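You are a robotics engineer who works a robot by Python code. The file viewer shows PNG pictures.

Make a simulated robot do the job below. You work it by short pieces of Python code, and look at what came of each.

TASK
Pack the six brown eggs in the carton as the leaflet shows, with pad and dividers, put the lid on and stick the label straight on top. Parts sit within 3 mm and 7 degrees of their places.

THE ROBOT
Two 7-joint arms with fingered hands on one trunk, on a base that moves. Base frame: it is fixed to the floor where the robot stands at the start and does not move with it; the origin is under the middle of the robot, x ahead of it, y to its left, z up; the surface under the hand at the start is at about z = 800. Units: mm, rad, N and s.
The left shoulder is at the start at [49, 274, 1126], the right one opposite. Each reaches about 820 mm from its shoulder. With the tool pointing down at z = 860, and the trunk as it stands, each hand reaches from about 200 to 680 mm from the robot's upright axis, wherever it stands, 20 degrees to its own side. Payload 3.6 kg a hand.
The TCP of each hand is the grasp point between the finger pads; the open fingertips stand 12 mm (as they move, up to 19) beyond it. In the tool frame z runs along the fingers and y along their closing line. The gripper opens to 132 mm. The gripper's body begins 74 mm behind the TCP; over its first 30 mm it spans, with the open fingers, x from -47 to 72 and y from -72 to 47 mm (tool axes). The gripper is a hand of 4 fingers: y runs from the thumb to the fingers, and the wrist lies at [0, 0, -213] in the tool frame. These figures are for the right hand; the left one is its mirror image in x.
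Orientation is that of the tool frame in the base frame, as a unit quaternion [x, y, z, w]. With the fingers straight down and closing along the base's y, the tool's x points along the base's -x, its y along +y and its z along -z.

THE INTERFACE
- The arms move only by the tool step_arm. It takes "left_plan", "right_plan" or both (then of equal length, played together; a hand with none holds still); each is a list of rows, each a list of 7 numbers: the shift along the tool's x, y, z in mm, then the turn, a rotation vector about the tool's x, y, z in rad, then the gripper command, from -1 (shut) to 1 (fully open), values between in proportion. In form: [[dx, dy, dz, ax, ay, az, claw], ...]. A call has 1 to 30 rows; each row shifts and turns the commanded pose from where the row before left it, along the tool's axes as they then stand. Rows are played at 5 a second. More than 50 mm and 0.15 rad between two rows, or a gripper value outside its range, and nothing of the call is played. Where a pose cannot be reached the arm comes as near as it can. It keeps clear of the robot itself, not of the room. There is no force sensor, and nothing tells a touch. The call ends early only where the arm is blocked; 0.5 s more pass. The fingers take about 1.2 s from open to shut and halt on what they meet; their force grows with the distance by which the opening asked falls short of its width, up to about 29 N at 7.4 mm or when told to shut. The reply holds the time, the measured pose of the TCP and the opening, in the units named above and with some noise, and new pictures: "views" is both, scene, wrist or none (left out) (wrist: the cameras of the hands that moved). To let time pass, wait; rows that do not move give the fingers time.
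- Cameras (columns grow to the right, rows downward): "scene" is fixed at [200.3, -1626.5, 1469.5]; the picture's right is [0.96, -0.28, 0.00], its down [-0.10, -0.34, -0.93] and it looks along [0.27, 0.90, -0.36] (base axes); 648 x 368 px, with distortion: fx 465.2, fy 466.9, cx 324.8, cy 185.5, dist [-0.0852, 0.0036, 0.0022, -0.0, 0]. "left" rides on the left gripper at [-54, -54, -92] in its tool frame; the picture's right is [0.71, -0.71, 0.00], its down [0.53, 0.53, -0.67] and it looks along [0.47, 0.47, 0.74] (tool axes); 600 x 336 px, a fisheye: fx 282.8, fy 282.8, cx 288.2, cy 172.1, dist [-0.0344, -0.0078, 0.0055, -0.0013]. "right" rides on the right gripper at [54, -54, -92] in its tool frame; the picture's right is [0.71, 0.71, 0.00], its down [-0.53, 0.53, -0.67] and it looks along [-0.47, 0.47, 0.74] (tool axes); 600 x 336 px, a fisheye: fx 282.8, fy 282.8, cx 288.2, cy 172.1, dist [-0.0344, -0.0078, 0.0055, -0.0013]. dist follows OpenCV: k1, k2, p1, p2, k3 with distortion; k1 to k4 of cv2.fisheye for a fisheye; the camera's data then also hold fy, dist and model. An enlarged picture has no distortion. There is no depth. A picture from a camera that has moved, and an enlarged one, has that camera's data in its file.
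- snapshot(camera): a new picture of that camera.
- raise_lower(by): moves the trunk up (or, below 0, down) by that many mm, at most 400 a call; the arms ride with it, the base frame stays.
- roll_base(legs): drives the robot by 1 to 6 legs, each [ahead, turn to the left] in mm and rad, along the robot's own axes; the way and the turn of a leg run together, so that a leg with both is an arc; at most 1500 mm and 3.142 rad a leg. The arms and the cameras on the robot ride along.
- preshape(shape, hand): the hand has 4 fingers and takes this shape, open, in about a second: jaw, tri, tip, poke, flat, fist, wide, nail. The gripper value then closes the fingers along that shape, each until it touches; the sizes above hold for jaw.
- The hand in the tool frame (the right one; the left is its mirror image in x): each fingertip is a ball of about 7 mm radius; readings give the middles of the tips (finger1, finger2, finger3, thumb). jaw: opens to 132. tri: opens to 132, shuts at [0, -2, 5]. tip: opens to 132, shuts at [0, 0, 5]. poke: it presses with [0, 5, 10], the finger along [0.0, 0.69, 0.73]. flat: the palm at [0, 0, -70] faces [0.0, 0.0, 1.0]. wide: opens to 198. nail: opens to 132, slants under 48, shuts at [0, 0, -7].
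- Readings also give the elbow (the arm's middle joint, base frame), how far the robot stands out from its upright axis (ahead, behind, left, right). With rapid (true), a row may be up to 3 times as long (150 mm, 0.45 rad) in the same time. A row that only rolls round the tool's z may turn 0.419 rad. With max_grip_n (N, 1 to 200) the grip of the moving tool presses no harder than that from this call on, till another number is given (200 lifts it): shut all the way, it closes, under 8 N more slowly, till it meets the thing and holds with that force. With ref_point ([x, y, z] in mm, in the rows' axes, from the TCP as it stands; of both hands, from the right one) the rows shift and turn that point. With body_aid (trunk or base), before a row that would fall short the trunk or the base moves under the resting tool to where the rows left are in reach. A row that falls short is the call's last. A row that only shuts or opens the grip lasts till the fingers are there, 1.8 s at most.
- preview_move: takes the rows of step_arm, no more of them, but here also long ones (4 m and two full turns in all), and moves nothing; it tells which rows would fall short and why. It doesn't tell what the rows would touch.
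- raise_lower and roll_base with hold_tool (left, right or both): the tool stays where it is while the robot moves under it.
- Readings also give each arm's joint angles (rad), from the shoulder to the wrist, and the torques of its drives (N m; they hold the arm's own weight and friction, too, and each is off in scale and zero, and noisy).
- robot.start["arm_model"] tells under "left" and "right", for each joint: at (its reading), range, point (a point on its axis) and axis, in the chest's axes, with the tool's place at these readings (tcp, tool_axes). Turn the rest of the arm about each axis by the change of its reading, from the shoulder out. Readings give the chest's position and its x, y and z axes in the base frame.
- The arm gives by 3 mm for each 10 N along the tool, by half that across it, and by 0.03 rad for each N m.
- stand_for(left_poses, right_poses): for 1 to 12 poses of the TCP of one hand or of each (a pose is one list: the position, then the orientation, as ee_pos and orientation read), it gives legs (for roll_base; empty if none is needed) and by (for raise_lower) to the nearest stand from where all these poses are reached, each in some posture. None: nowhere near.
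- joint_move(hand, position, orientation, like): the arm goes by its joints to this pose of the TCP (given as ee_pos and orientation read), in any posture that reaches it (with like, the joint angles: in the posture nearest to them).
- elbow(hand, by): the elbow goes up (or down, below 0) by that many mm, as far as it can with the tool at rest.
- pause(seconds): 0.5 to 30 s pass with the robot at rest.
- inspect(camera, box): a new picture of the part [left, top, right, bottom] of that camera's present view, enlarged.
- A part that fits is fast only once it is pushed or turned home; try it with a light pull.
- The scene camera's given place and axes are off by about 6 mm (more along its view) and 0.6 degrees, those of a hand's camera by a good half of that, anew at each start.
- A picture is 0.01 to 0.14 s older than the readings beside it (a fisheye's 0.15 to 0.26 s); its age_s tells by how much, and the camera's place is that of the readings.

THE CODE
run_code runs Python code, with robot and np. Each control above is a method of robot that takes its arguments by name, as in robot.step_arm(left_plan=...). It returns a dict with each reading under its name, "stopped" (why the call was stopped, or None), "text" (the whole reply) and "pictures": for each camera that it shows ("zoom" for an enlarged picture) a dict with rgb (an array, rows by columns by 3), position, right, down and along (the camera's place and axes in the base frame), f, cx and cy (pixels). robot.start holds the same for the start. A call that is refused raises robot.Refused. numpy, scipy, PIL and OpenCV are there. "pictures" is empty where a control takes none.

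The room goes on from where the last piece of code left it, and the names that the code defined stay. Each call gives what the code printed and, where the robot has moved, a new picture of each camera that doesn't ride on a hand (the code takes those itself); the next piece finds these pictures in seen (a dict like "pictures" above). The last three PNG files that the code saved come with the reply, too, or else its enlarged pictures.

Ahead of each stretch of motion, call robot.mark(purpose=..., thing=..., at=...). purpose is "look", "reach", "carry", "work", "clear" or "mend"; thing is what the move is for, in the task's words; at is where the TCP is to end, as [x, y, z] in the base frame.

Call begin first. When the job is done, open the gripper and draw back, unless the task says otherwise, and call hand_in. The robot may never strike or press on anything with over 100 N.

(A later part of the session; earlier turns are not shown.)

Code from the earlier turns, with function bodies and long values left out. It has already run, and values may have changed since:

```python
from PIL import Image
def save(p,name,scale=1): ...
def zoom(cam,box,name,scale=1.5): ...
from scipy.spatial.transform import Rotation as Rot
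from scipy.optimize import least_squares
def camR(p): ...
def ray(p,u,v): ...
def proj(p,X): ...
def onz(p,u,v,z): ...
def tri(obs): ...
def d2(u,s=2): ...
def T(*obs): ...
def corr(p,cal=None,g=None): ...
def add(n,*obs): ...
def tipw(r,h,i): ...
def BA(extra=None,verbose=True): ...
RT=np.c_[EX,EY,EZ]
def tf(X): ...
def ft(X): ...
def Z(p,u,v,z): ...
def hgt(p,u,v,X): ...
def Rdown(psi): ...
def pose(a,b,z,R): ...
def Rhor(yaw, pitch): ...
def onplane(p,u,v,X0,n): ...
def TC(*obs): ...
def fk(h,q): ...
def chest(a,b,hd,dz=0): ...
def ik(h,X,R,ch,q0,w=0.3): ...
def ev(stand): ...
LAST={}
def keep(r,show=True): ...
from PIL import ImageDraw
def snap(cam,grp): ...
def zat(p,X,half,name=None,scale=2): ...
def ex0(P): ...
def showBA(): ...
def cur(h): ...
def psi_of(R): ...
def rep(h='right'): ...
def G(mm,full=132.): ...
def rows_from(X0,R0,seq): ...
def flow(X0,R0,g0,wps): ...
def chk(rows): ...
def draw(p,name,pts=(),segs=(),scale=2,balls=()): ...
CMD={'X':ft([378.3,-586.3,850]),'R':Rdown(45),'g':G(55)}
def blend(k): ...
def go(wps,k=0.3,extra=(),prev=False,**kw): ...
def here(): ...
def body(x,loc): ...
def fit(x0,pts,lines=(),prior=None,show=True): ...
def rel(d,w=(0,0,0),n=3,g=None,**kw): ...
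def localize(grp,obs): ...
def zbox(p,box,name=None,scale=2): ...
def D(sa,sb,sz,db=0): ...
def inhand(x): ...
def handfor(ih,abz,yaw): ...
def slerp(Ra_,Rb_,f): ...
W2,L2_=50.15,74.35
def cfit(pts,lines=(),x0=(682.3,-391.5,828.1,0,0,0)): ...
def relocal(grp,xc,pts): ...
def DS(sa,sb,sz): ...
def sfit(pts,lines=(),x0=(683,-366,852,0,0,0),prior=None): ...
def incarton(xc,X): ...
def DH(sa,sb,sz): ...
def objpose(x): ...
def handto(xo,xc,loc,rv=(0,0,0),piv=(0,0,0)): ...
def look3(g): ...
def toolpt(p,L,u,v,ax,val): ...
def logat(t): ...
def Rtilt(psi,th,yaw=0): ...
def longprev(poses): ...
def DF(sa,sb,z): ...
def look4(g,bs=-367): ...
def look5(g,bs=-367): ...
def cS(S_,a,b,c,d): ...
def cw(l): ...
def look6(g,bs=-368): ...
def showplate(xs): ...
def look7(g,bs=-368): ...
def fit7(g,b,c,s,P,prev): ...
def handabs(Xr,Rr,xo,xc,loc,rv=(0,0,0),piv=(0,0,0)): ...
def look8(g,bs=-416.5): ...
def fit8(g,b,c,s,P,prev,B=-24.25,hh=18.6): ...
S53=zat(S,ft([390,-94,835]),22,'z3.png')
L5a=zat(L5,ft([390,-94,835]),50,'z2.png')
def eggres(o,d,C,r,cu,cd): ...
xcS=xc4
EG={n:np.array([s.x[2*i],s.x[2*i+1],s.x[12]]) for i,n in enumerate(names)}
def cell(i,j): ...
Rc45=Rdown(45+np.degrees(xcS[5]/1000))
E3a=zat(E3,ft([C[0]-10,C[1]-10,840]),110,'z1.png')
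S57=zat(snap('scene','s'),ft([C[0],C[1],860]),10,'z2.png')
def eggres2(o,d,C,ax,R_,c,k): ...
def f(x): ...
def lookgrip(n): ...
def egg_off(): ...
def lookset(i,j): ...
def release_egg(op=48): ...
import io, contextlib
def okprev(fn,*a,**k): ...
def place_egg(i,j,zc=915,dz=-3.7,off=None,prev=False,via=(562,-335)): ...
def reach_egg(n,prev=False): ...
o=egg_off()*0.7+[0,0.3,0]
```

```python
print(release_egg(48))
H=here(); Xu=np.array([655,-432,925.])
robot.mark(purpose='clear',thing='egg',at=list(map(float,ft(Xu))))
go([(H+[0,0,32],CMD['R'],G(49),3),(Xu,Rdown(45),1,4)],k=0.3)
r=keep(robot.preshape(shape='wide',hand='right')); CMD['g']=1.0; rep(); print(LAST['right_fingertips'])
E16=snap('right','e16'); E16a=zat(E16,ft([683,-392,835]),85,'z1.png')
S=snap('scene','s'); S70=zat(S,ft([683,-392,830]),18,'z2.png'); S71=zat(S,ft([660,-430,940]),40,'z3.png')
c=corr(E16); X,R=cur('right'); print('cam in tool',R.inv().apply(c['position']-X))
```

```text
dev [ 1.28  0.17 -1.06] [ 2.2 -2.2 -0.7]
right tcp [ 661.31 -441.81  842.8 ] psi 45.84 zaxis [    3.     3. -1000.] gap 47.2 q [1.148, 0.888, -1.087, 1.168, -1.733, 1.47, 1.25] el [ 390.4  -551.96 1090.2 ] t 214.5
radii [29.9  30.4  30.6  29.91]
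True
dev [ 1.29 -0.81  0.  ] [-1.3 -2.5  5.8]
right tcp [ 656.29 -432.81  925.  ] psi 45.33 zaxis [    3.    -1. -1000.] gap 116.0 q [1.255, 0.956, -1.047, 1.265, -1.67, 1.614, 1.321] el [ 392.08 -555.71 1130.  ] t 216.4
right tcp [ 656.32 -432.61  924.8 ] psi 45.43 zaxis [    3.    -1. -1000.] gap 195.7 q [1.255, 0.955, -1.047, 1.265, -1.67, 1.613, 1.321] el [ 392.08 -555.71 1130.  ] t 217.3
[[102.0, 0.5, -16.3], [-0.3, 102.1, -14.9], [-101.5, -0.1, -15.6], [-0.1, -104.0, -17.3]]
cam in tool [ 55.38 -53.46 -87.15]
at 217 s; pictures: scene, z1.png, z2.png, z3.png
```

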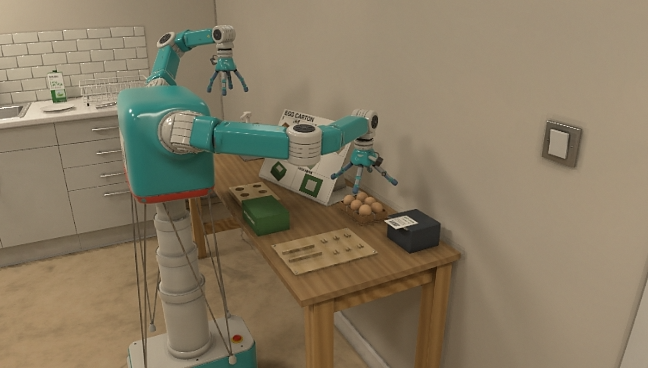

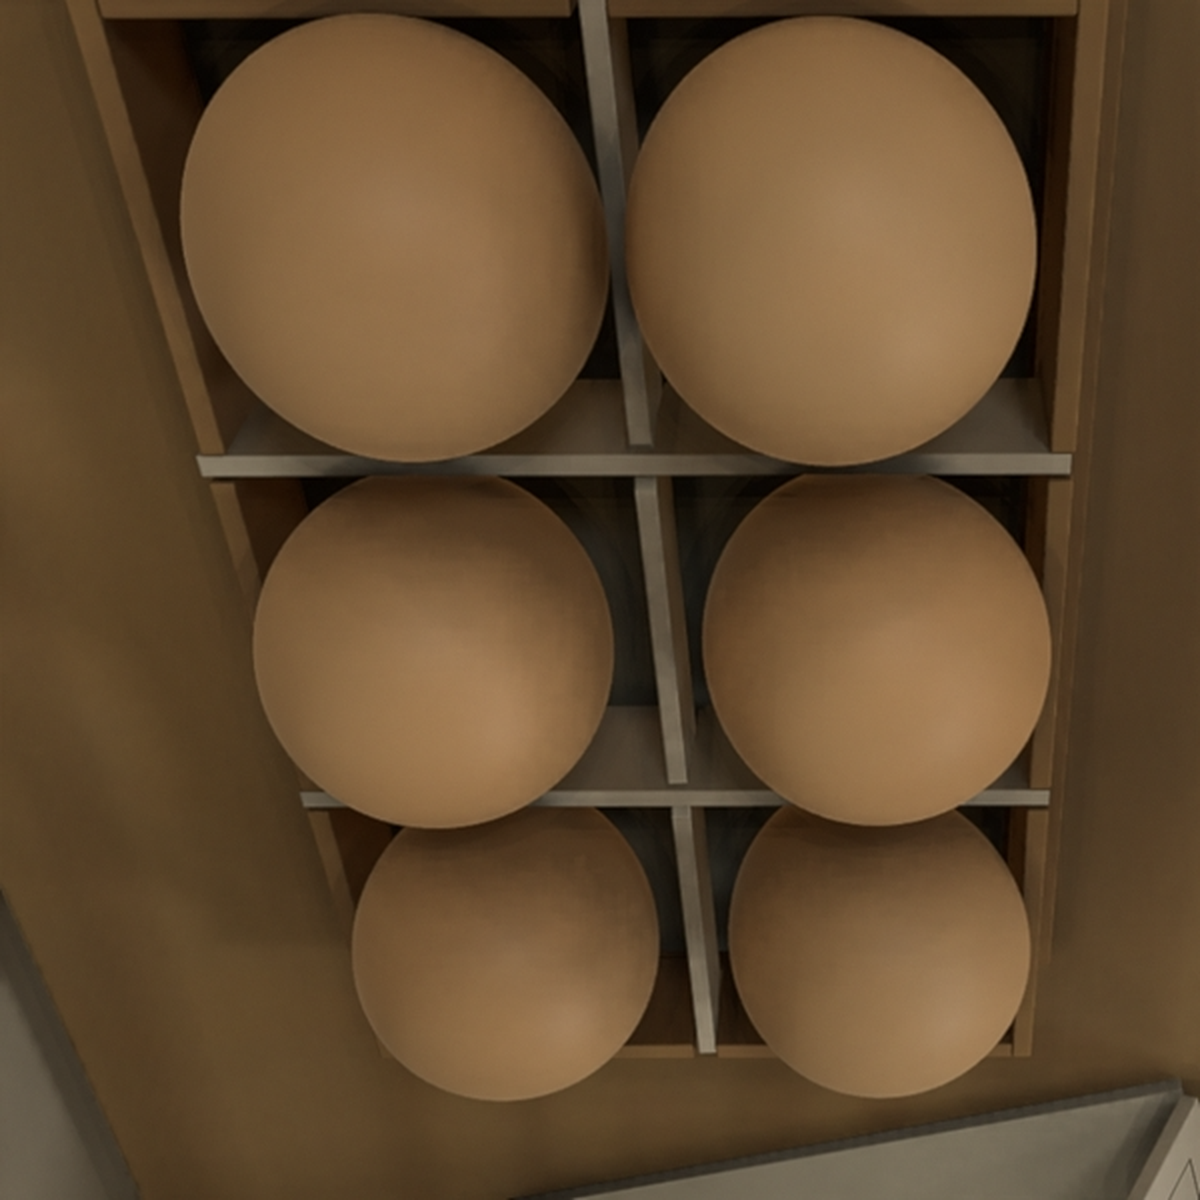

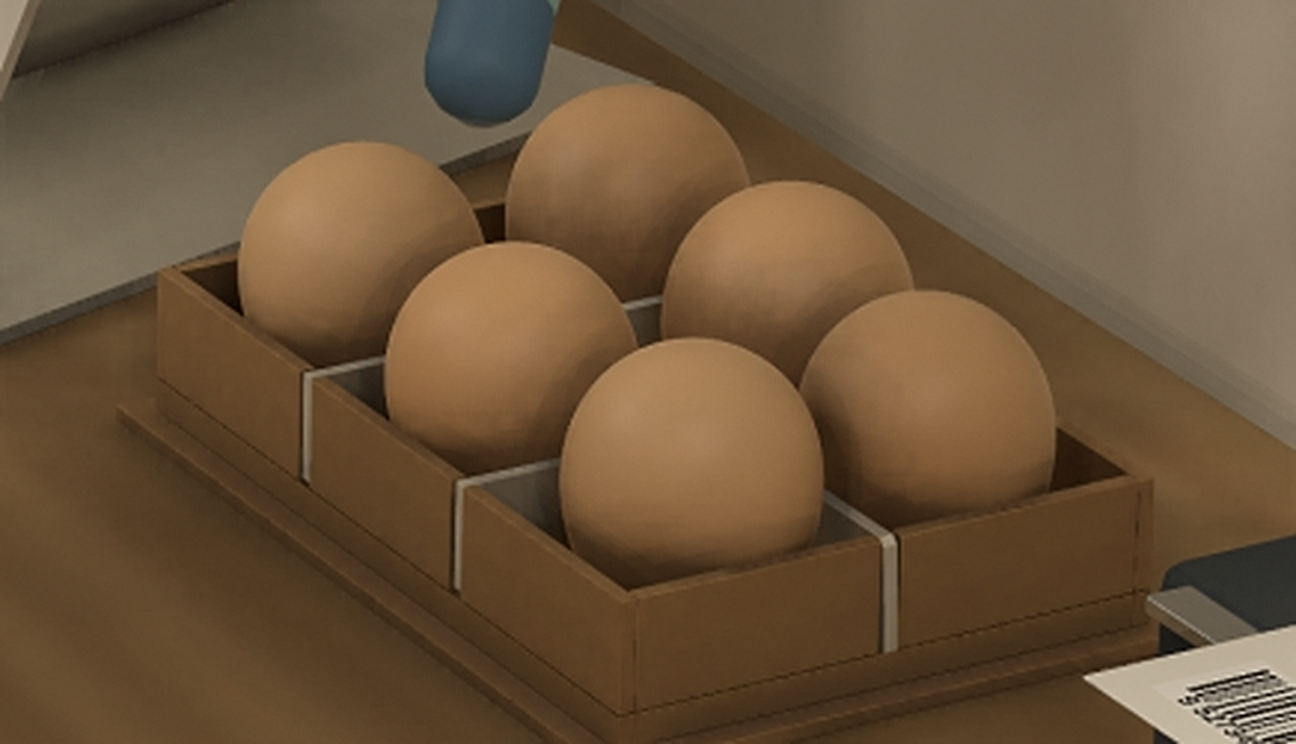

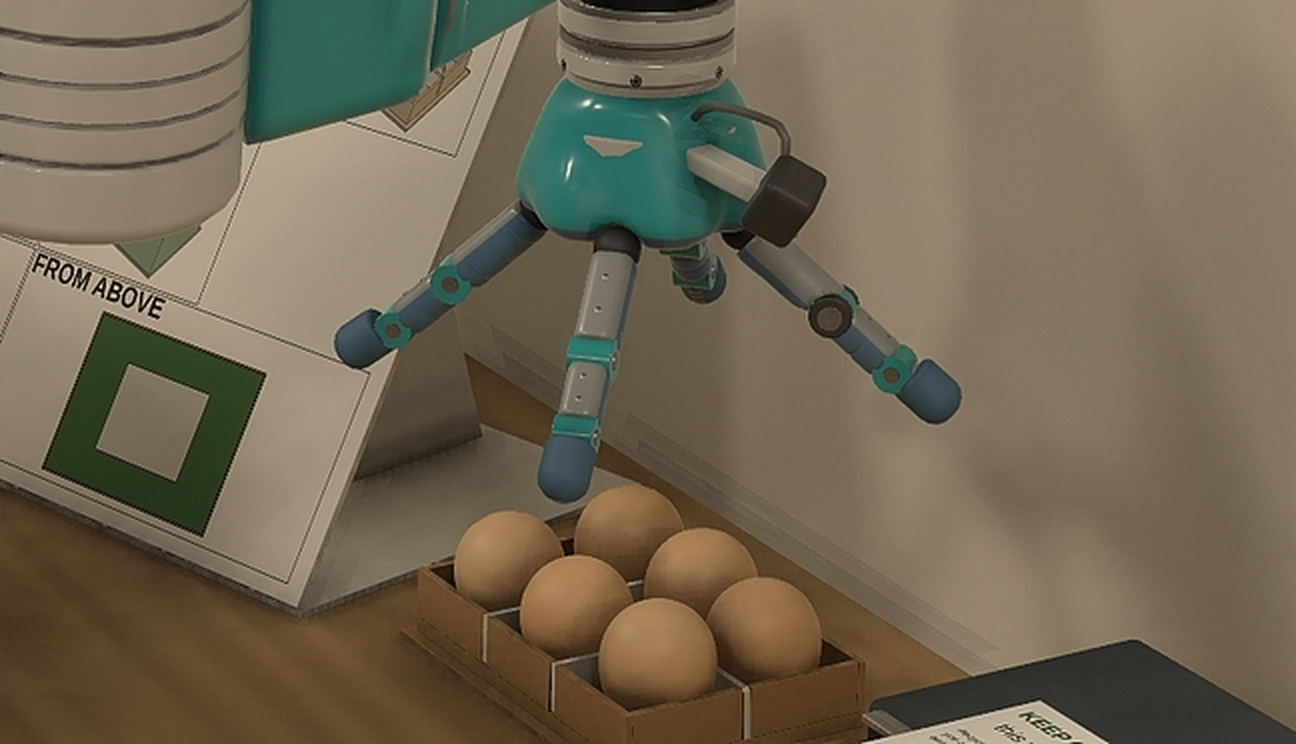

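```python
cp=[(E16a,302,799,[50.12,24.25,0]),(E16a,1049,797,[-50.12,24.25,0]),(E16a,200,466,[50.12,-24.25,0]),(E16a,1071,464,[-50.12,-24.25,0]),(E16a,1030,1056,[-W2,L2_,0]),(E16a,383,1058,[W2,L2_,0]),(E16a,105,17,[W2-3,-L2_+3,0]),(E16a,1078,15,[-W2+3,-L2_+3,0])]
relocal('e16',xcS,cp)
EE={(1,-1):[(E16a,181,205),(E16a,610,265),(E16a,370,13),(E16a,425,462),(S70,927,290),(S70,1057,430)],
(-1,-1):[(E16a,626,240),(E16a,1036,250),(E16a,825,16),(E16a,838,466),(S70,559,480),(S70,692,337),(S70,824,475)],
(1,0):[(E16a,254,645),(E16a,613,655),(E16a,440,828),(S70,661,315),(S70,788,181)],
(-1,0):[(E16a,703,640),(E16a,1051,650),(E16a,878,826),(S70,384,370),(S70,512,241)],
(1,1):[(E16a,352,955),(E16a,659,940),(E16a,508,1101),(S70,505,215),(S70,627,84)],
(-1,1):[(E16a,729,935),(E16a,1030,950),(E16a,882,1098),(S70,238,270),(S70,362,141)]}
keys=list(EE); RY_={k:[ray(corr(p),d2(u),d2(v)) for p,u,v in EE[k]] for k in keys}
def f(x):
    r=[]
    for i,k in enumerate(keys):
        da,db,z=x[3*i:3*i+3]; C=body(xcS,[24.25*k[0]+da,48.5*k[1]+db,z]); ax=ft([da/25,db/25,1]); ax/=np.linalg.norm(ax)
        r+=[eggres2(o,d/np.linalg.norm(d),C,ax,x[18],27.1,x[19])/0.15 for o,d in RY_[k]]
    return np.r_[r,(x[19]-.17)/.03]
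s=least_squares(f,np.r_[np.tile([0.1,0.1,1.2],6),20.4,.17],loss='soft_l1',diff_step=1e-3)
for i,k in enumerate(keys): print(k,s.x[3*i:3*i+3],np.hypot(*s.x[3*i:3*i+2]).round(2))
print(s.x[18:],(f(s.x)*.15).round(2))
```

```text
loc [ 0.44 -0.6  -0.66 -4.19 -1.24  1.9 ] [ 1.1  0.4 -0.1  0.   2.6  0.4  1.1 -0.2  0.1 -0.7 -1.2 -0.6 -1.4  0.3 -1.3 -0.6]
(1, -1) [-2.99 -2.55  1.59] 3.93
(-1, -1) [ 0.95 -2.22  1.96] 2.41
(1, 0) [ 1.37 -2.8   1.73] 3.12
(-1, 0) [-2.64 -2.74  1.57] 3.81
(1, 1) [ 0.48 -3.03  2.04] 3.06
(-1, 1) [-2.56 -2.94  1.65] 3.89
[20.64  0.15] [-0.04  0.09 -0.08 -0.01 -0.    0.52 -0.15 -0.03 -0.06 -0.01  0.03  0.    0.2  -0.26 -0.23 -0.03 -0.01  0.05  0.14  0.04 -0.04  0.09  0.01 -0.16
 -0.11 -0.01 -0.03  0.03  0.21  0.07 -0.04  0.07  0.01 -0.11]
at 217 s; pictures: none, as the robot has not moved
```

```python
from scipy import ndimage as ndi
def eggsil(p,C,ax,shape,n=72):
    """predicted outline (1x pixel coords) and outward normals"""
    q=corr(p); R_,c,k=shape; e1=np.cross(ax,[1,0,0]); e1/=np.linalg.norm(e1); e2=np.cross(ax,e1)
    th=np.linspace(0,np.pi,90); u=np.cos(th); rr=R_*np.sin(th)*(1+k*u); ph=np.linspace(0,2*np.pi,120,endpoint=False)
    P=C+(u*c)[:,None,None]*ax+rr[:,None,None]*(np.cos(ph)[None,:,None]*e1+np.sin(ph)[None,:,None]*e2)
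    uv=proj(q,P.reshape(-1,3)); a=np.linspace(0,2*np.pi,n,endpoint=False); N=np.c_[np.cos(a),np.sin(a)]
    return uv[(uv@N.T).argmax(0)],N
def edges(p,C,ax,shape,w=9,thr=5,sig=0.8):
    U,N=eggsil(p,C,ax,shape); im=p['rgb'].astype(float); im=np.stack([ndi.gaussian_filter(im[...,i],sig) for i in range(3)],-1); out=[]
    t=np.arange(-w,w+.01,.25)
    for u,nn in zip(U,N):
        xy=u+t[:,None]*nn
        if (xy<1).any() or xy[:,0].max()>im.shape[1]-2 or xy[:,1].max()>im.shape[0]-2: continue
        pr=np.stack([ndi.map_coordinates(im[...,i],[xy[:,1],xy[:,0]],order=1) for i in range(3)],-1)
        g=np.linalg.norm(np.gradient(pr,0.25,axis=0),axis=1); i=g.argmax()
        ins=pr[max(0,i-12)]
        if g[i]>thr and 0<i<len(t)-1 and ins[0]>1.2*ins[1] and ins[0]>1.55*ins[2]: out.append(xy[i])
    return np.array(out)
def unit(v): v=np.array(v,float); return v/np.linalg.norm(v)
sh0=(20.6,27.1,0.16)
def showe(p,E,name,C=None,ax=None,shape=None):
    im=Image.fromarray(p['rgb']).resize((p['rgb'].shape[1]*2,p['rgb'].shape[0]*2),Image.LANCZOS); d=ImageDraw.Draw(im)
    for e in E:
        x,y=(e+.5)*2-.5; d.ellipse([x-2,y-2,x+2,y+2],fill='cyan')
    if C is not None:
        U,_=eggsil(p,C,ax,shape,180); d.line([tuple((u+.5)*2-.5) for u in np.r_[U,U[:1]]],fill='red')
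    im.save(name)
Ch=ft([706.3,-345.5,862.6]); axh=unit(ft([-0.08,-0.05,1]))
Ea=edges(S57,Ch,axh,sh0,w=7,thr=3); Eb=edges(E3a,Ch,axh,sh0,w=9,thr=3)
showe(S57,Ea,'z1.png',Ch,axh,sh0); showe(E3a,Eb,'z2.png',Ch,axh,sh0); print(len(Ea),len(Eb))
```

```text
58 59
at 217 s; pictures: z1.png, z2.png
```

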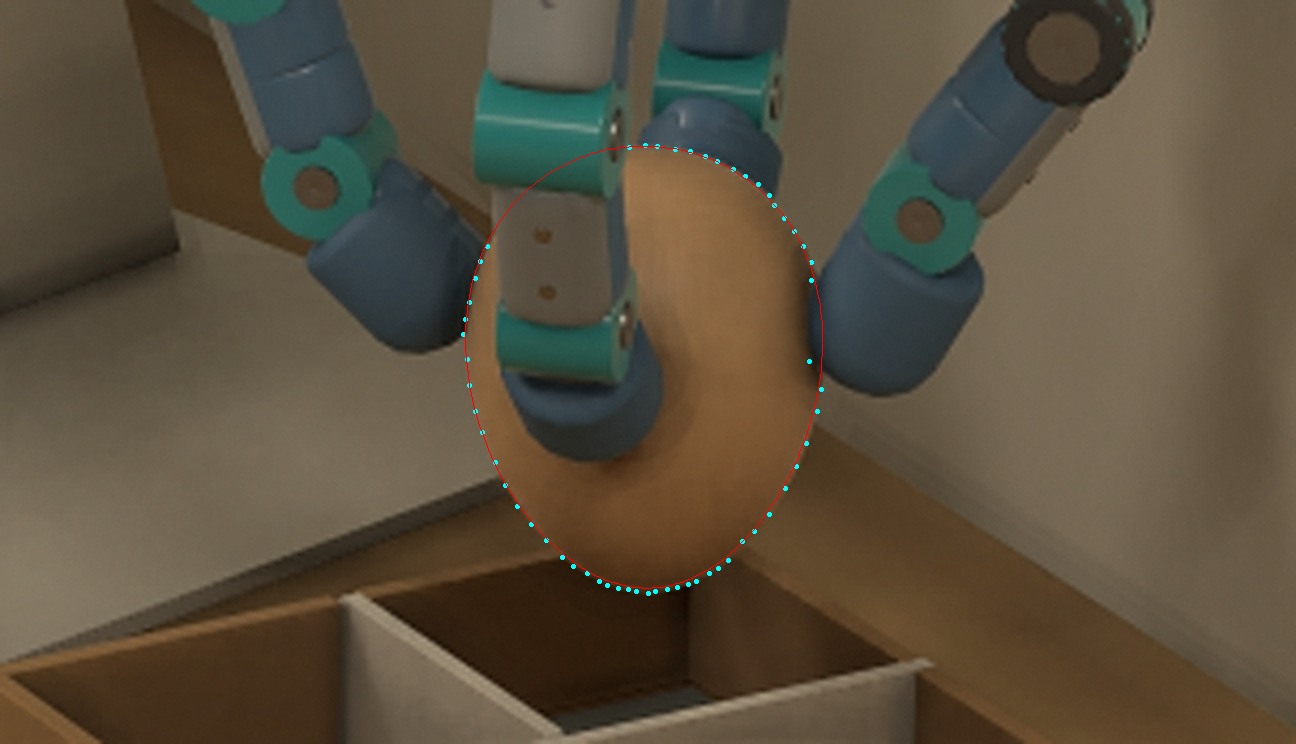

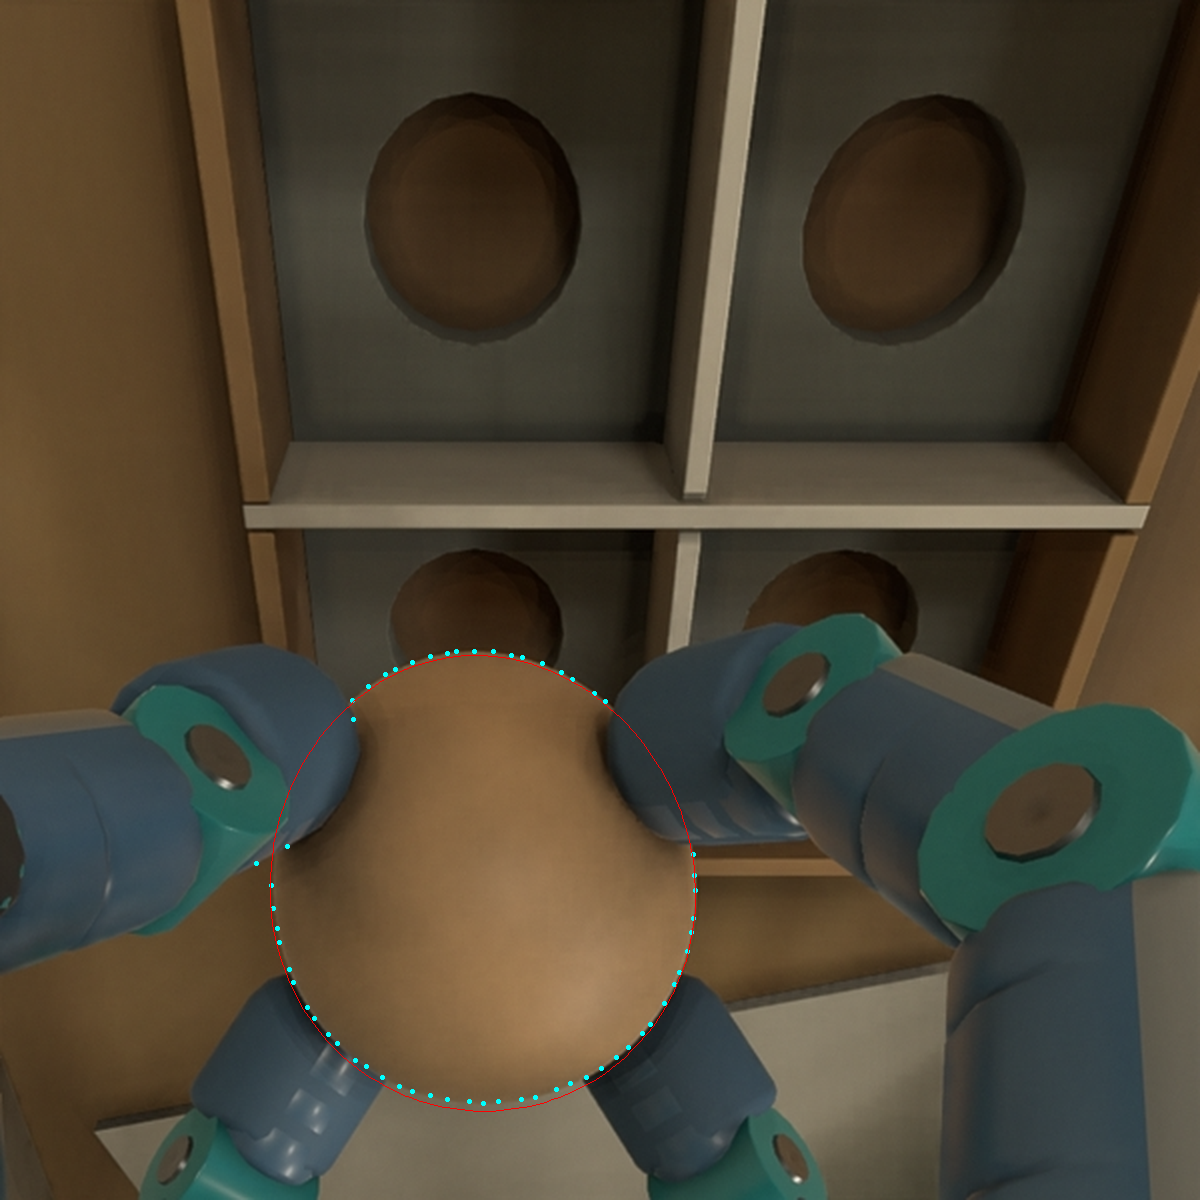

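```python
def eres(o,D,C,ax,shape):
    R_,c,k=shape[:3]; k2=shape[3] if len(shape)>3 else 0
    th=np.linspace(np.pi,0,400); u=np.cos(th); rr=R_*np.sin(th)*(1+k*u+k2*u*u); pa=np.arctan2(u*c,rr); pr=np.hypot(u*c,rr)
    t=((C-o)@D.T)[:,None]+np.linspace(-16,16,129)[None]; P=o+t[...,None]*D[:,None,:]-C; z=P@ax; rho=np.linalg.norm(P-z[...,None]*ax,axis=2)
    return (np.hypot(z,rho)-np.interp(np.arctan2(z,rho),pa,pr)).min(1)
def raysof(p,E):
    q=corr(p); rs=[ray(q,*e) for e in E]; return rs[0][0],np.array([unit(r_[1]) for r_ in rs])
RS_=[raysof(S57,Ea),raysof(E3a,Eb)]
def f(x):
    C=ft(x[:3]); ax=unit(ft([x[3],x[4],1]))
    return np.r_[eres(*RS_[0],C+[0,0,x[9]],ax,x[5:9])/.1,eres(*RS_[1],C,ax,x[5:9])/.1,x[9]/0.7,x[8]/.05]
s=least_squares(f,[706.3,-345.5,862.6,-.08,-.05,20.6,27.1,.16,0,0],loss='cauchy',x_scale=[1,1,1,.05,.05,1,1,.05,.05,1])
print(s.x.round(3).tolist(),np.sqrt(np.diag(np.linalg.pinv(s.jac.T@s.jac))).round(3).tolist(),np.median(np.abs(f(s.x)))*.1)
SH=s.x[5:9]
# tray
for n in 'ABDE':
    C=ft([EG[n][0],EG[n][1],833.5]); ax=unit([0,0,1]); x=np.r_[EG[n][:2],833.5,0,0]
    for it in range(2):
        E_=[(p,edges(p,ft(x[:3]),unit(ft([x[3],x[4],1])),SH[:3],w=7-3*it,thr=1.2)) for p in (S53,L5a)]
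        R2s=[raysof(p,e) for p,e in E_]
        s=least_squares(lambda x:np.concatenate([eres(*r_,ft(x[:3]),unit(ft([x[3],x[4],1])),SH) for r_ in R2s])/.15,x,loss='cauchy',x_scale=[1,1,1,.05,.05]); x=s.x
    print(n,x.round(3).tolist(),[len(e) for p,e in E_],np.median(np.abs(s.fun))*.15)
    if n=='A':
        for (p,e),nm_ in zip(E_,('z1.png','z2.png')): showe(p,e,nm_,ft(x[:3]),unit(ft([x[3],x[4],1])),SH[:3])
```

```text
[706.53, -345.44, 861.234, -0.11, -0.108, 20.564, 27.759, 0.175, 0.018, 0.852] [0.05, 0.079, 0.142, 0.006, 0.011, 0.055, 0.133, 0.005, 0.015, 0.109] 0.06118133192676112
A [357.69, -25.782, 831.884, -0.097, -0.098] [65, 72] 0.18267059800314914
B [357.624, -90.865, 831.885, -0.125, -0.079] [60, 72] 0.1418418783643638
D [428.012, -25.855, 832.126, -0.096, -0.098] [58, 71] 0.1860293506850894
E [427.839, -90.998, 832.042, -0.134, -0.082] [64, 71] 0.16921064855825918
at 217 s; pictures: z1.png, z2.png
```

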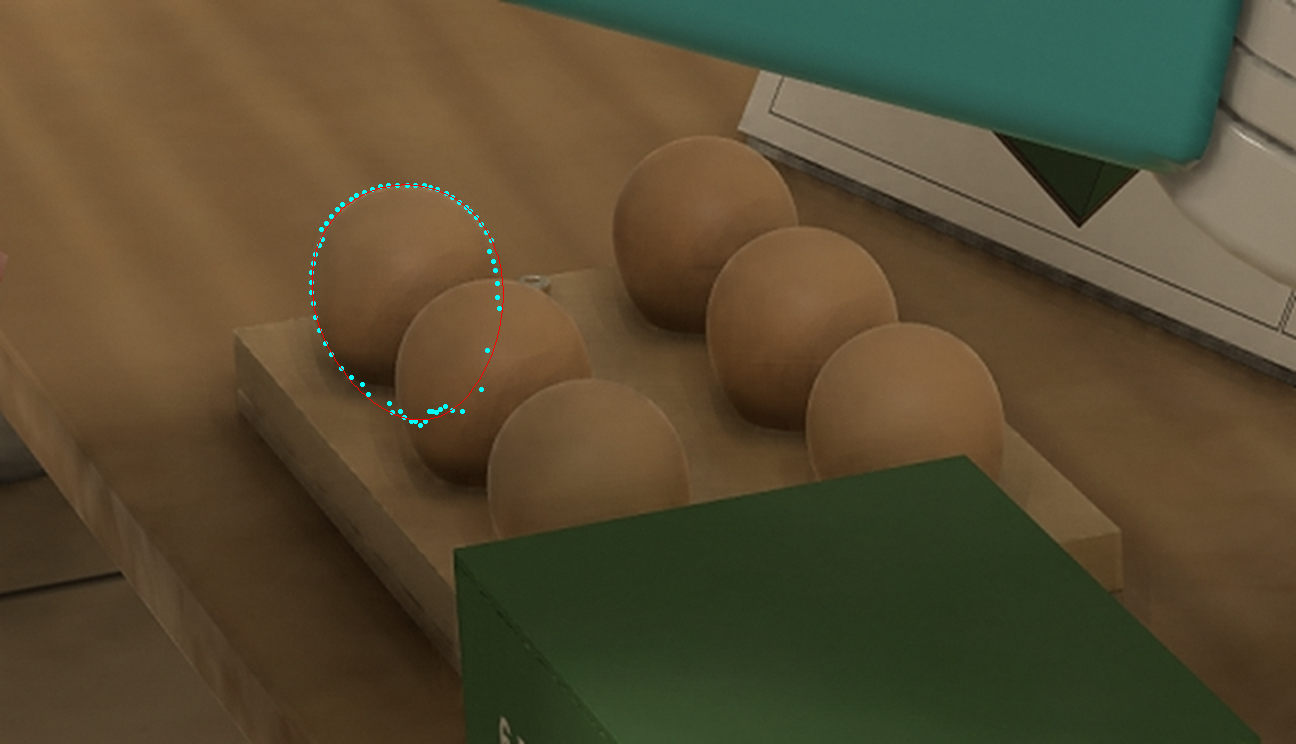

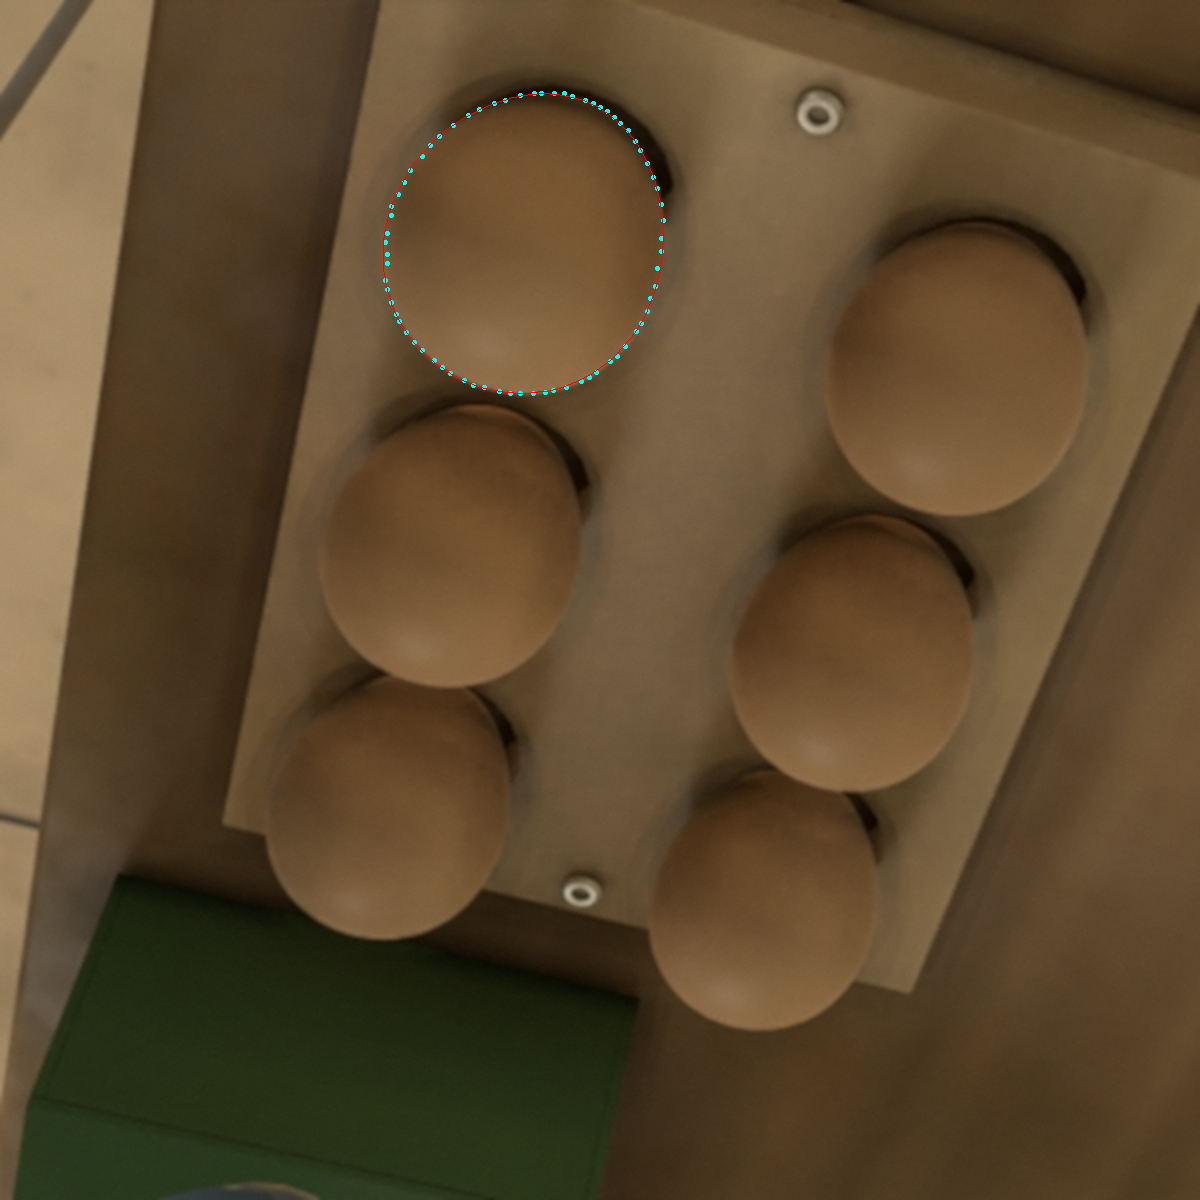

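```python
def fiteggs(pics,init,draw_=True,which=None):
    out={}; allE={id(p):[] for p in pics}
    def pose(k,x): return body(xcS,[24.25*k[0]+x[0],48.5*k[1]+x[1],x[2]]),unit(RT@Rot.from_rotvec([0,0,xcS[5]/1000]).apply([x[3],x[4],1]))
    cur_={k:np.array(v,float) for k,v in init.items()}
    for k in (which or list(init)):
        x=cur_[k]
        for it in range(2):
            R2s=[]; Es=[]
            for p in pics:
                C,ax=pose(k,x); e=edges(p,C,ax,SH[:3],w=6-2.5*it,thr=1.5)
                if len(e)==0: continue
                o,D=raysof(p,e); t=D@(C-o); P=o+t[:,None]*D
                ok=np.ones(len(e),bool)
                for k2 in cur_:
                    if k2==k: continue
                    C2,ax2=pose(k2,cur_[k2])
                    if np.linalg.norm(C2-o)<np.linalg.norm(C-o): ok&=eres(o,D,C2,ax2,SH)>0.7
                # hidden by the walls of its cell
                Pc=np.array([incarton(xcS,q_) for q_ in P]); oc=incarton(xcS,o); f_=(0-Pc[:,2])/(oc[2]-Pc[:,2]); Q=Pc+f_[:,None]*(oc-Pc)
                ok&=(Pc[:,2]>0.5)|((np.abs(Q[:,0]-24.25*k[0])<22.0)&(np.abs(Q[:,1]-48.5*k[1])<22.0))
                if ok.sum(): R2s.append((o,D[ok])); Es.append((p,e[ok]))
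            s=least_squares(lambda x:np.concatenate([eres(*r_,*pose(k,x),SH) for r_ in R2s])/.12,x,loss='cauchy',x_scale=[1,1,1,.05,.05]); x=s.x
        cur_[k]=x; sd=np.sqrt(np.diag(np.linalg.pinv(s.jac.T@s.jac)))
        print(k,'off',x[:3].round(2),'|%.1f|'%np.hypot(*x[:2]),'tilt deg',np.degrees(x[3:]).round(1),'|%.1f|'%np.degrees(np.hypot(*x[3:])),'sd',np.degrees(sd[3:]).round(1),'at hole',(x[:2]-x[3:]*(20.1+x[2])).round(1),[len(e) for p,e in Es],'res %.2f'%(np.median(np.abs(s.fun))*.12))
        for p,e in Es: allE[id(p)].append(e)
    if draw_:
        for p,nm_ in zip(pics,('z1.png','z2.png','z3.png')): showe(p,np.vstack(allE[id(p)]),nm_)
    return cur_
init={(1,-1):[-3,-2.5,1.5,-.12,-.1],(-1,-1):[.9,-2.2,1.5,0,-.1],(1,0):[1.4,-2.8,1.5,0,-.1],(-1,0):[-2.6,-2.7,1.5,-.1,-.1],(1,1):[.5,-3,1.5,0,-.1],(-1,1):[-2.6,-2.9,1.5,-.1,-.1]}
EP=fiteggs([E16a,S70],init)
```

```text
(1, -1) off [-2.2  -2.42  1.08] |3.3| tilt deg [-13.7  -8.1] |16.0| sd [1.3 1.2] at hole [2.9 0.6] [56, 36] res 0.06
(-1, -1) off [ 1.62 -2.04  1.21] |2.6| tilt deg [-4.3 -6.7] |7.9| sd [1.  1.3] at hole [3.2 0.4] [65, 43] res 0.08
(1, 0) off [ 1.81 -2.41  1.46] |3.0| tilt deg [ -3.3 -12.3] |12.8| sd [0.8 1. ] at hole [3.1 2.2] [61, 35] res 0.05
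(-1, 0) off [-1.87 -2.3   0.89] |3.0| tilt deg [-11.5 -10.1] |15.3| sd [0.7 0.8] at hole [2.3 1.4] [59, 36] res 0.05
(1, 1) off [ 0.89 -2.68  1.7 ] |2.8| tilt deg [ -4.6 -12.8] |13.6| sd [0.6 0.9] at hole [2.6 2.2] [56, 33] res 0.05
(-1, 1) off [-1.65 -2.34  0.91] |2.9| tilt deg [-13.1 -10. ] |16.5| sd [0.6 0.9] at hole [3.1 1.3] [54, 36] res 0.05
at 217 s; pictures: z1.png, z2.png
```

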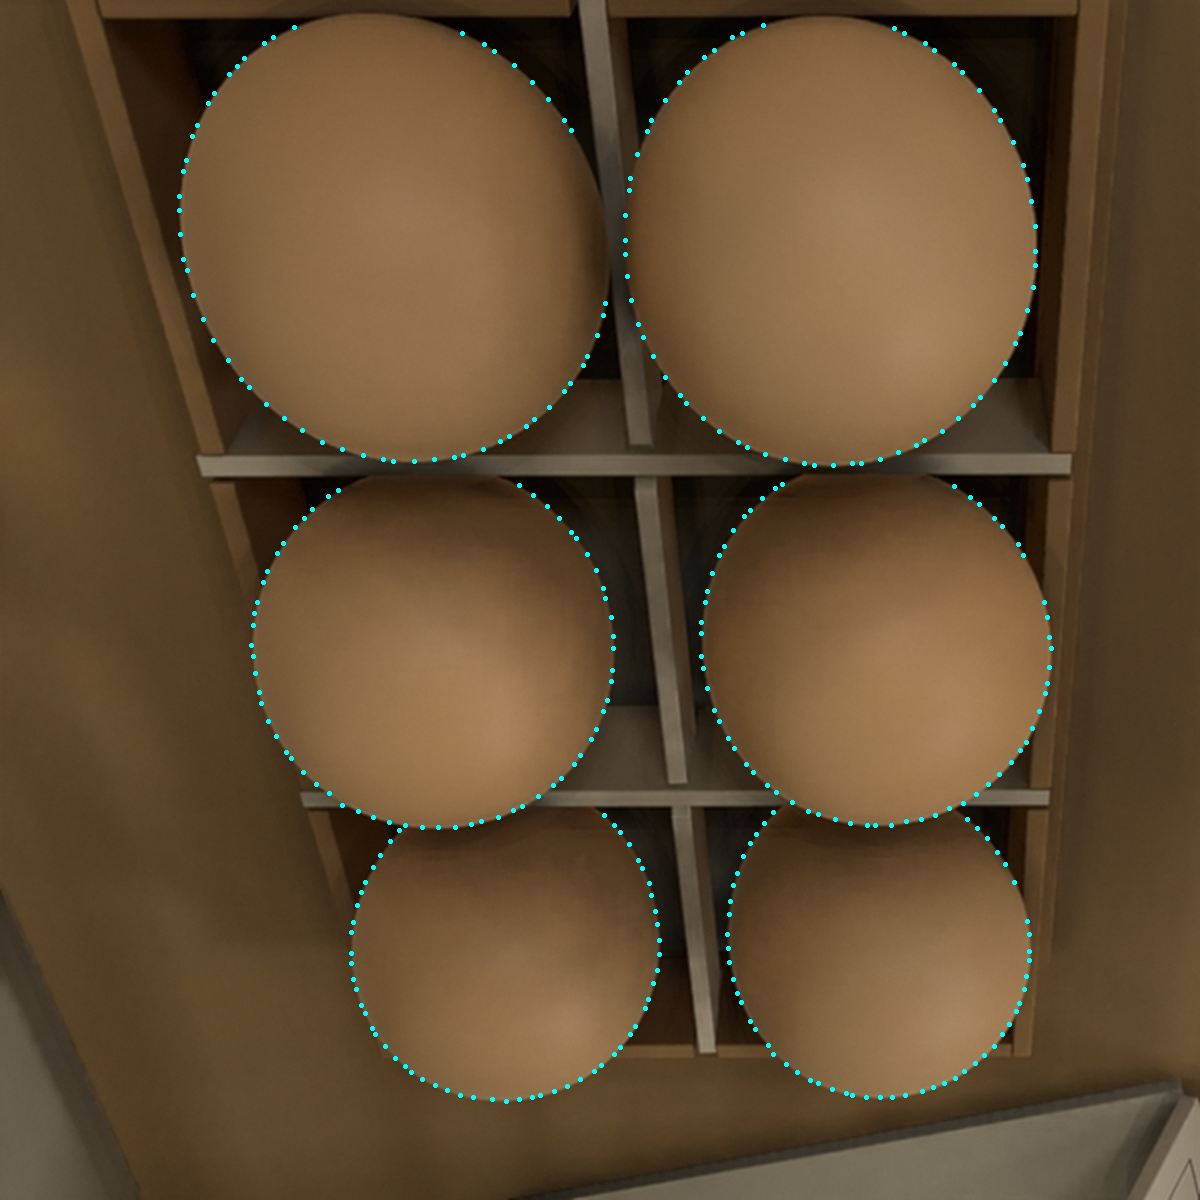

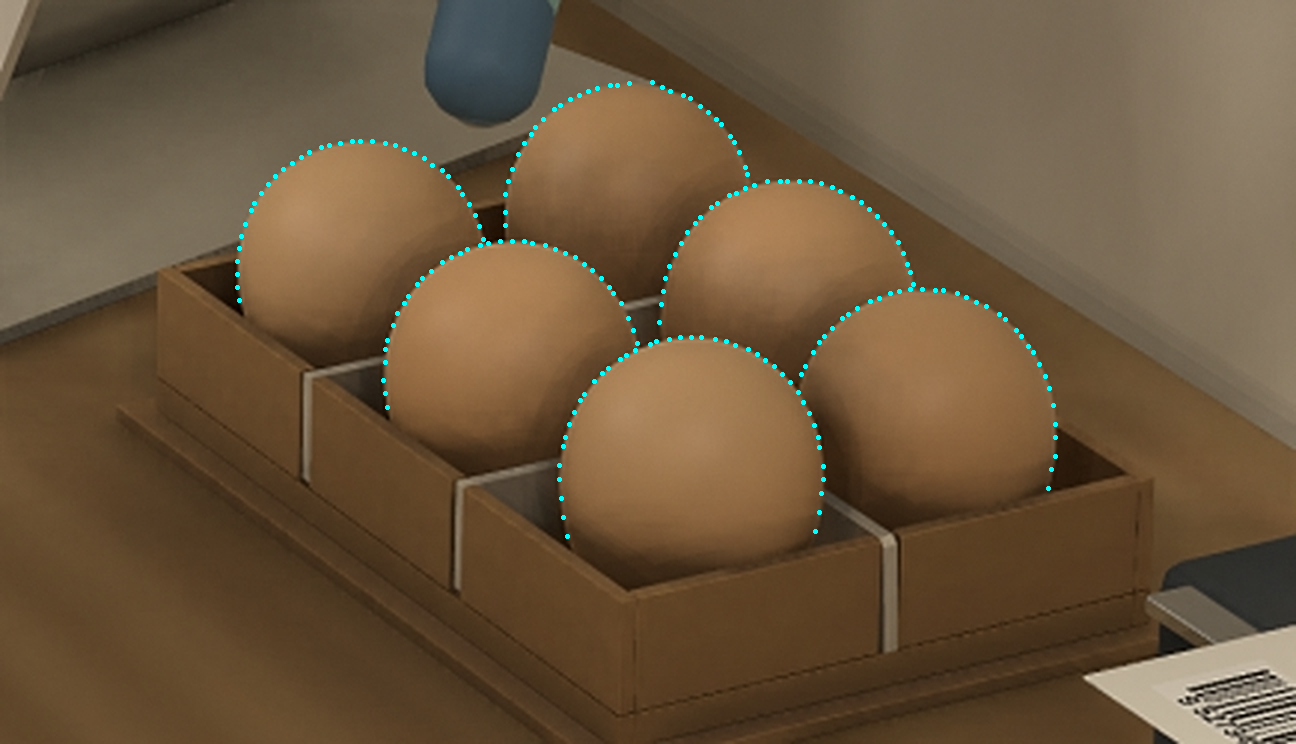

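```python
ES_={(1,1):[0.89,-2.68,1.5,-5.0,-11.7],(-1,1):[-1.65,-2.34,1.1,-12.3,-10.0],(1,0):[1.81,-2.41,1.4,-3.8,-12.0],(-1,0):[-1.87,-2.3,1.1,-11.7,-10.6],(1,-1):[-2.2,-2.42,1.1,-13,-8.4],(-1,-1):[1.62,-2.04,1.4,-4.6,-8.2]}
ES_={k:np.r_[v[:3],np.radians(v[3:])] for k,v in ES_.items()}
def epose(k,x): return np.array([24.25*k[0]+x[0],48.5*k[1]+x[1],x[2]]),unit([x[3],x[4],1])   # carton axes
_th=np.linspace(np.pi,0,300); _u=np.cos(_th); _r=SH[0]*np.sin(_th)*(1+SH[2]*_u+SH[3]*_u*_u); _z=_u*SH[1]
def edist(P,C,ax):
    Q=P-C; z=Q@ax; rho=np.linalg.norm(Q-z[:,None]*ax,axis=1); return np.hypot(z[:,None]-_z,rho[:,None]-_r).min(1)
def fingerpts(r):
    out=[]
    for i,d in enumerate(([1,0],[0,1],[-1,0],[0,-1])):
        ch_=[(r,5),(r+13.2,-7.2),(r+23,-33)] if i<3 else [(r,5),(r+10,-13),(r+27,-35)]
        pts=np.vstack([np.linspace(ch_[0],ch_[1],6),np.linspace(ch_[1],ch_[2],6)])
        out.append(np.c_[pts[:,0]*d[0],pts[:,0]*d[1],pts[:,1]])
    return out
def rimdist(P):
    da=np.min([np.maximum(np.abs(P[:,0]-c_)-1.5,0) for c_ in (-48.65,0,48.65)],0); db=np.min([np.maximum(np.abs(P[:,1]-c_)-1.5,0) for c_ in (-72.85,-24.25,24.25,72.85)],0)
    return np.hypot(np.minimum(da,db),np.maximum(P[:,2],0))
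Rd0=Rot.from_rotvec([0,0,np.radians(45)])*Rot.from_quat([0,1,0,0])
def tiltrot(t): return Rot.from_rotvec([-t[1],t[0],0])
def plan_right(k,hg=8.5,split=0.5,tgt=(0,-1.9,0,-3.8),state=None):
    state=state or ES_; x=state[k]; C,e=epose(k,x); U=C+4.8*e
    xt=np.array([tgt[0],tgt[1],1.85,*np.radians(tgt[2:])]); dth=xt[3:]-x[3:]
    R0=tiltrot(-split*dth)*Rd0; X0=U-(hg+5)*R0.apply([0,0,1])
    dR=tiltrot(dth); C1,e1=epose(k,xt); R1=dR*R0; X1=C1+dR.apply(X0-C)
    return (X0,R0),(X1,R1),xt
def clear(k,X,R,r,state):
    res=[]
    for F in fingerpts(r):
        P=X+R.apply(F); n=min(edist(P,*epose(k2,state[k2])).min() for k2 in state if k2!=k)-7.5
        res.append((round(float(n),1),round(float(rimdist(P).min()-7.5),1)))
    return res
order=[(-1,-1),(1,-1),(1,0),(-1,0),(-1,1),(1,1)]
for hg in (7,9):
    stt=dict(ES_); print('hg',hg)
    for k in order:
        A,B,xt=plan_right(k,hg=hg,state=stt); print(k,'grasp',clear(k,*A,29.8,stt),'release',clear(k,*B,29.8,stt)); stt[k]=xt+[0,-.5,0,0,-.017]
```

```text
hg 7
(-1, -1) grasp [(40.0, 4.0), (4.0, 5.9), (3.9, 7.3), (3.0, 5.7)] release [(40.6, 7.8), (3.6, 6.3), (0.5, 4.6), (2.9, 6.1)]
(1, -1) grasp [(3.6, 2.0), (0.3, 3.6), (3.9, 9.2), (40.9, 6.7)] release [(7.5, 9.3), (5.9, 7.8), (4.6, 2.9), (42.7, 4.5)]
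(1, 0) grasp [(0.2, 3.4), (6.2, 6.7), (7.6, 7.8), (6.6, 4.8)] release [(6.0, 8.3), (3.4, 5.5), (4.7, 4.0), (8.0, 6.9)]
(-1, 0) grasp [(7.9, 1.8), (6.9, 4.3), (7.2, 9.4), (4.1, 6.1)] release [(7.9, 9.5), (3.4, 7.2), (-2.5, 2.8), (5.4, 5.2)]
(-1, 1) grasp [(7.9, 1.8), (44.9, 4.1), (10.6, 9.4), (4.3, 6.3)] release [(7.8, 9.5), (45.0, 7.4), (7.4, 2.8), (5.0, 5.0)]
(1, 1) grasp [(-0.7, 3.3), (6.2, 6.3), (43.6, 8.1), (5.8, 5.1)] release [(6.3, 8.5), (7.6, 5.7), (45.0, 3.9), (8.0, 6.6)]
hg 9
(-1, -1) grasp [(40.2, 6.0), (4.5, 7.8), (4.4, 9.3), (3.5, 7.7)] release [(40.8, 9.8), (3.9, 8.3), (1.5, 6.5), (3.2, 8.1)]
(1, -1) grasp [(3.7, 3.9), (1.3, 5.6), (4.4, 11.1), (40.9, 8.7)] release [(8.1, 11.3), (6.1, 9.8), (4.9, 4.9), (42.8, 6.5)]
(1, 0) grasp [(1.1, 5.4), (6.7, 8.6), (8.1, 9.8), (6.8, 6.8)] release [(7.3, 10.3), (4.4, 7.4), (4.9, 6.0), (8.6, 8.9)]
(-1, 0) grasp [(8.2, 3.8), (7.4, 6.3), (7.7, 11.4), (4.3, 8.1)] release [(8.4, 11.5), (3.7, 9.2), (-1.7, 4.7), (5.5, 7.2)]
(-1, 1) grasp [(8.1, 3.8), (45.0, 6.0), (11.2, 11.4), (4.5, 8.3)] release [(8.3, 11.5), (45.0, 9.4), (7.6, 4.7), (5.1, 7.0)]
(1, 1) grasp [(0.1, 5.3), (6.4, 8.3), (43.7, 10.1), (6.0, 7.1)] release [(7.2, 10.5), (8.1, 7.7), (45.3, 5.8), (8.5, 8.6)]
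at 217 s; pictures: none, as the robot has not moved
```

```python
def bestsplit(k,stt,hg=8.5,r=29.3):
    best=None
    for sp_ in np.arange(0.1,1.01,0.05):
        A,B,xt=plan_right(k,hg=hg,split=sp_,state=stt); c=np.array(clear(k,*A,r,stt)+clear(k,*B,r,stt)); m=min(c[:,0].min(),c[:,1].min()-1.5)
        if best is None or m>best[0]: best=(m,sp_,A,B,xt)
    return best
stt=dict(ES_); PLAN={}
for k in order:
    m,sp_,A,B,xt=bestsplit(k,stt); PLAN[k]=(A,B,xt); print(k,'clear %.1f split %.2f'%(m,sp_),np.degrees(-A[1].apply([0,0,1])[:2]).round(1),np.degrees(-B[1].apply([0,0,1])[:2]).round(1),A[0].round(1),B[0].round(1)); stt[k]=xt+[0,-.5,0,0,-.017]
BIAS=np.array([0.2,0.9,0])
def c2t(X,R): return cw(X)+BIAS, Rot.from_matrix(RT)*Rot.from_rotvec([0,0,xcS[5]/1000])*R
print((c2t([0,0,0],Rd0)[1]*Rc45.inv()).magnitude())
for k in order:
    A,B,xt=PLAN[k]; XA,RA_=c2t(*A); XB,RB_=c2t(*B)
    b=io.StringIO()
    with contextlib.redirect_stdout(b): go([(XA+[0,0,25],RA_,0,6),(XA,RA_,0,2),(XB,RB_,0,4),(XB+[0,0,22],RB_,0,2)],prev=True)
    print(k,b.getvalue().split('\n')[1])
```

```text
(-1, -1) clear 3.0 split 0.80 [-3.7 -3.5] [0.9 0.9] [-23.9 -52.   19.6] [-24.  -50.5  20.1]
(1, -1) clear 2.0 split 0.35 [-4.5 -1.6] [8.4 3. ] [ 19.9 -52.   19.2] [ 26.3 -50.   20. ]
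(1, 0) clear 2.8 split 0.20 [-0.8 -1.6] [3.  6.5] [25.6 -3.8 19.6] [25.  -0.7 20. ]
(-1, 0) clear 0.3 split 0.70 [-8.2 -4.7] [3.5 2. ] [-29.   -4.3  19. ] [-23.4  -1.7  20.1]
(-1, 1) clear 2.2 split 0.45 [-5.5 -2.8] [6.7 3.4] [-28.2  44.7  19.1] [-22.6  47.1  20. ]
(1, 1) clear 2.2 split 0.15 [-0.7 -1.2] [4.2 6.7] [24.6 44.6 19.7] [25.3 47.9 20. ]
1.1102230246251565e-16
(-1, -1) every row is in reach
(1, -1) every row is in reach
(1, 0) every row is in reach
(-1, 0) every row is in reach
(-1, 1) every row is in reach
(1, 1) every row is in reach
at 217 s; pictures: scene
```

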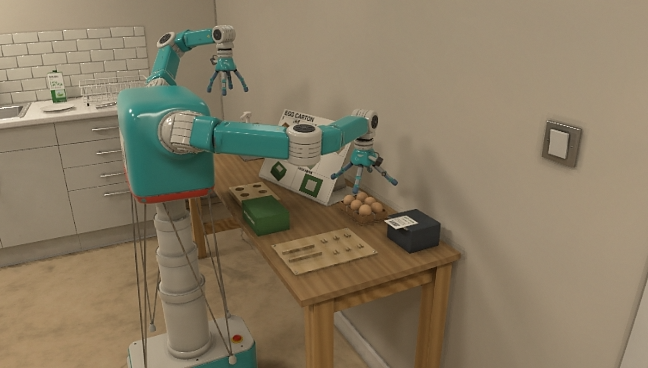

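```python
k=order[0]; A,B,xt=PLAN[k]; XA,RA_=c2t(*A); XB,RB_=c2t(*B)
robot.mark(purpose='mend',thing='egg',at=list(map(float,ft(XA))))
r=keep(robot.preshape(shape='jaw',hand='right')); CMD['g']=1.0
up=lambda R:-tf(R.apply([0,0,1]))
go([(XA+34*up(RA_),RA_,G(47),6),(XA,RA_,G(46.5),4)],k=0.3,extra=[G(46.5)])
print(LAST['right_fingertips'])
def lookegg(k,g):
    C=cell(*k); P=snap('right',g); a=zat(P,ft([C[0]*0.7+683*0.3,C[1]+5,830]),115,'z1.png'); s=zat(snap('scene','s'),ft([683,-392,835]),18,'z2.png'); return P,a,s
F1,F1a,S72=lookegg(k,'f1')
```

```text
dev [ 0.52 -0.76 -1.68] [1.  3.9 0.1]
right tcp [ 660.87 -444.27  846.  ] psi 45.90 zaxis [  59.   63. -996.] gap 47.6 q [1.108, 0.941, -1.049, 1.232, -1.714, 1.405, 1.248] el [ 380.02 -567.7  1085.4 ] t 220.7
[[29.0, 0.2, 4.2], [-0.7, 29.5, 5.3], [-29.4, 0.1, 5.2], [-0.3, -30.5, 4.9]]
at 221 s; pictures: scene, z1.png, z2.png
```

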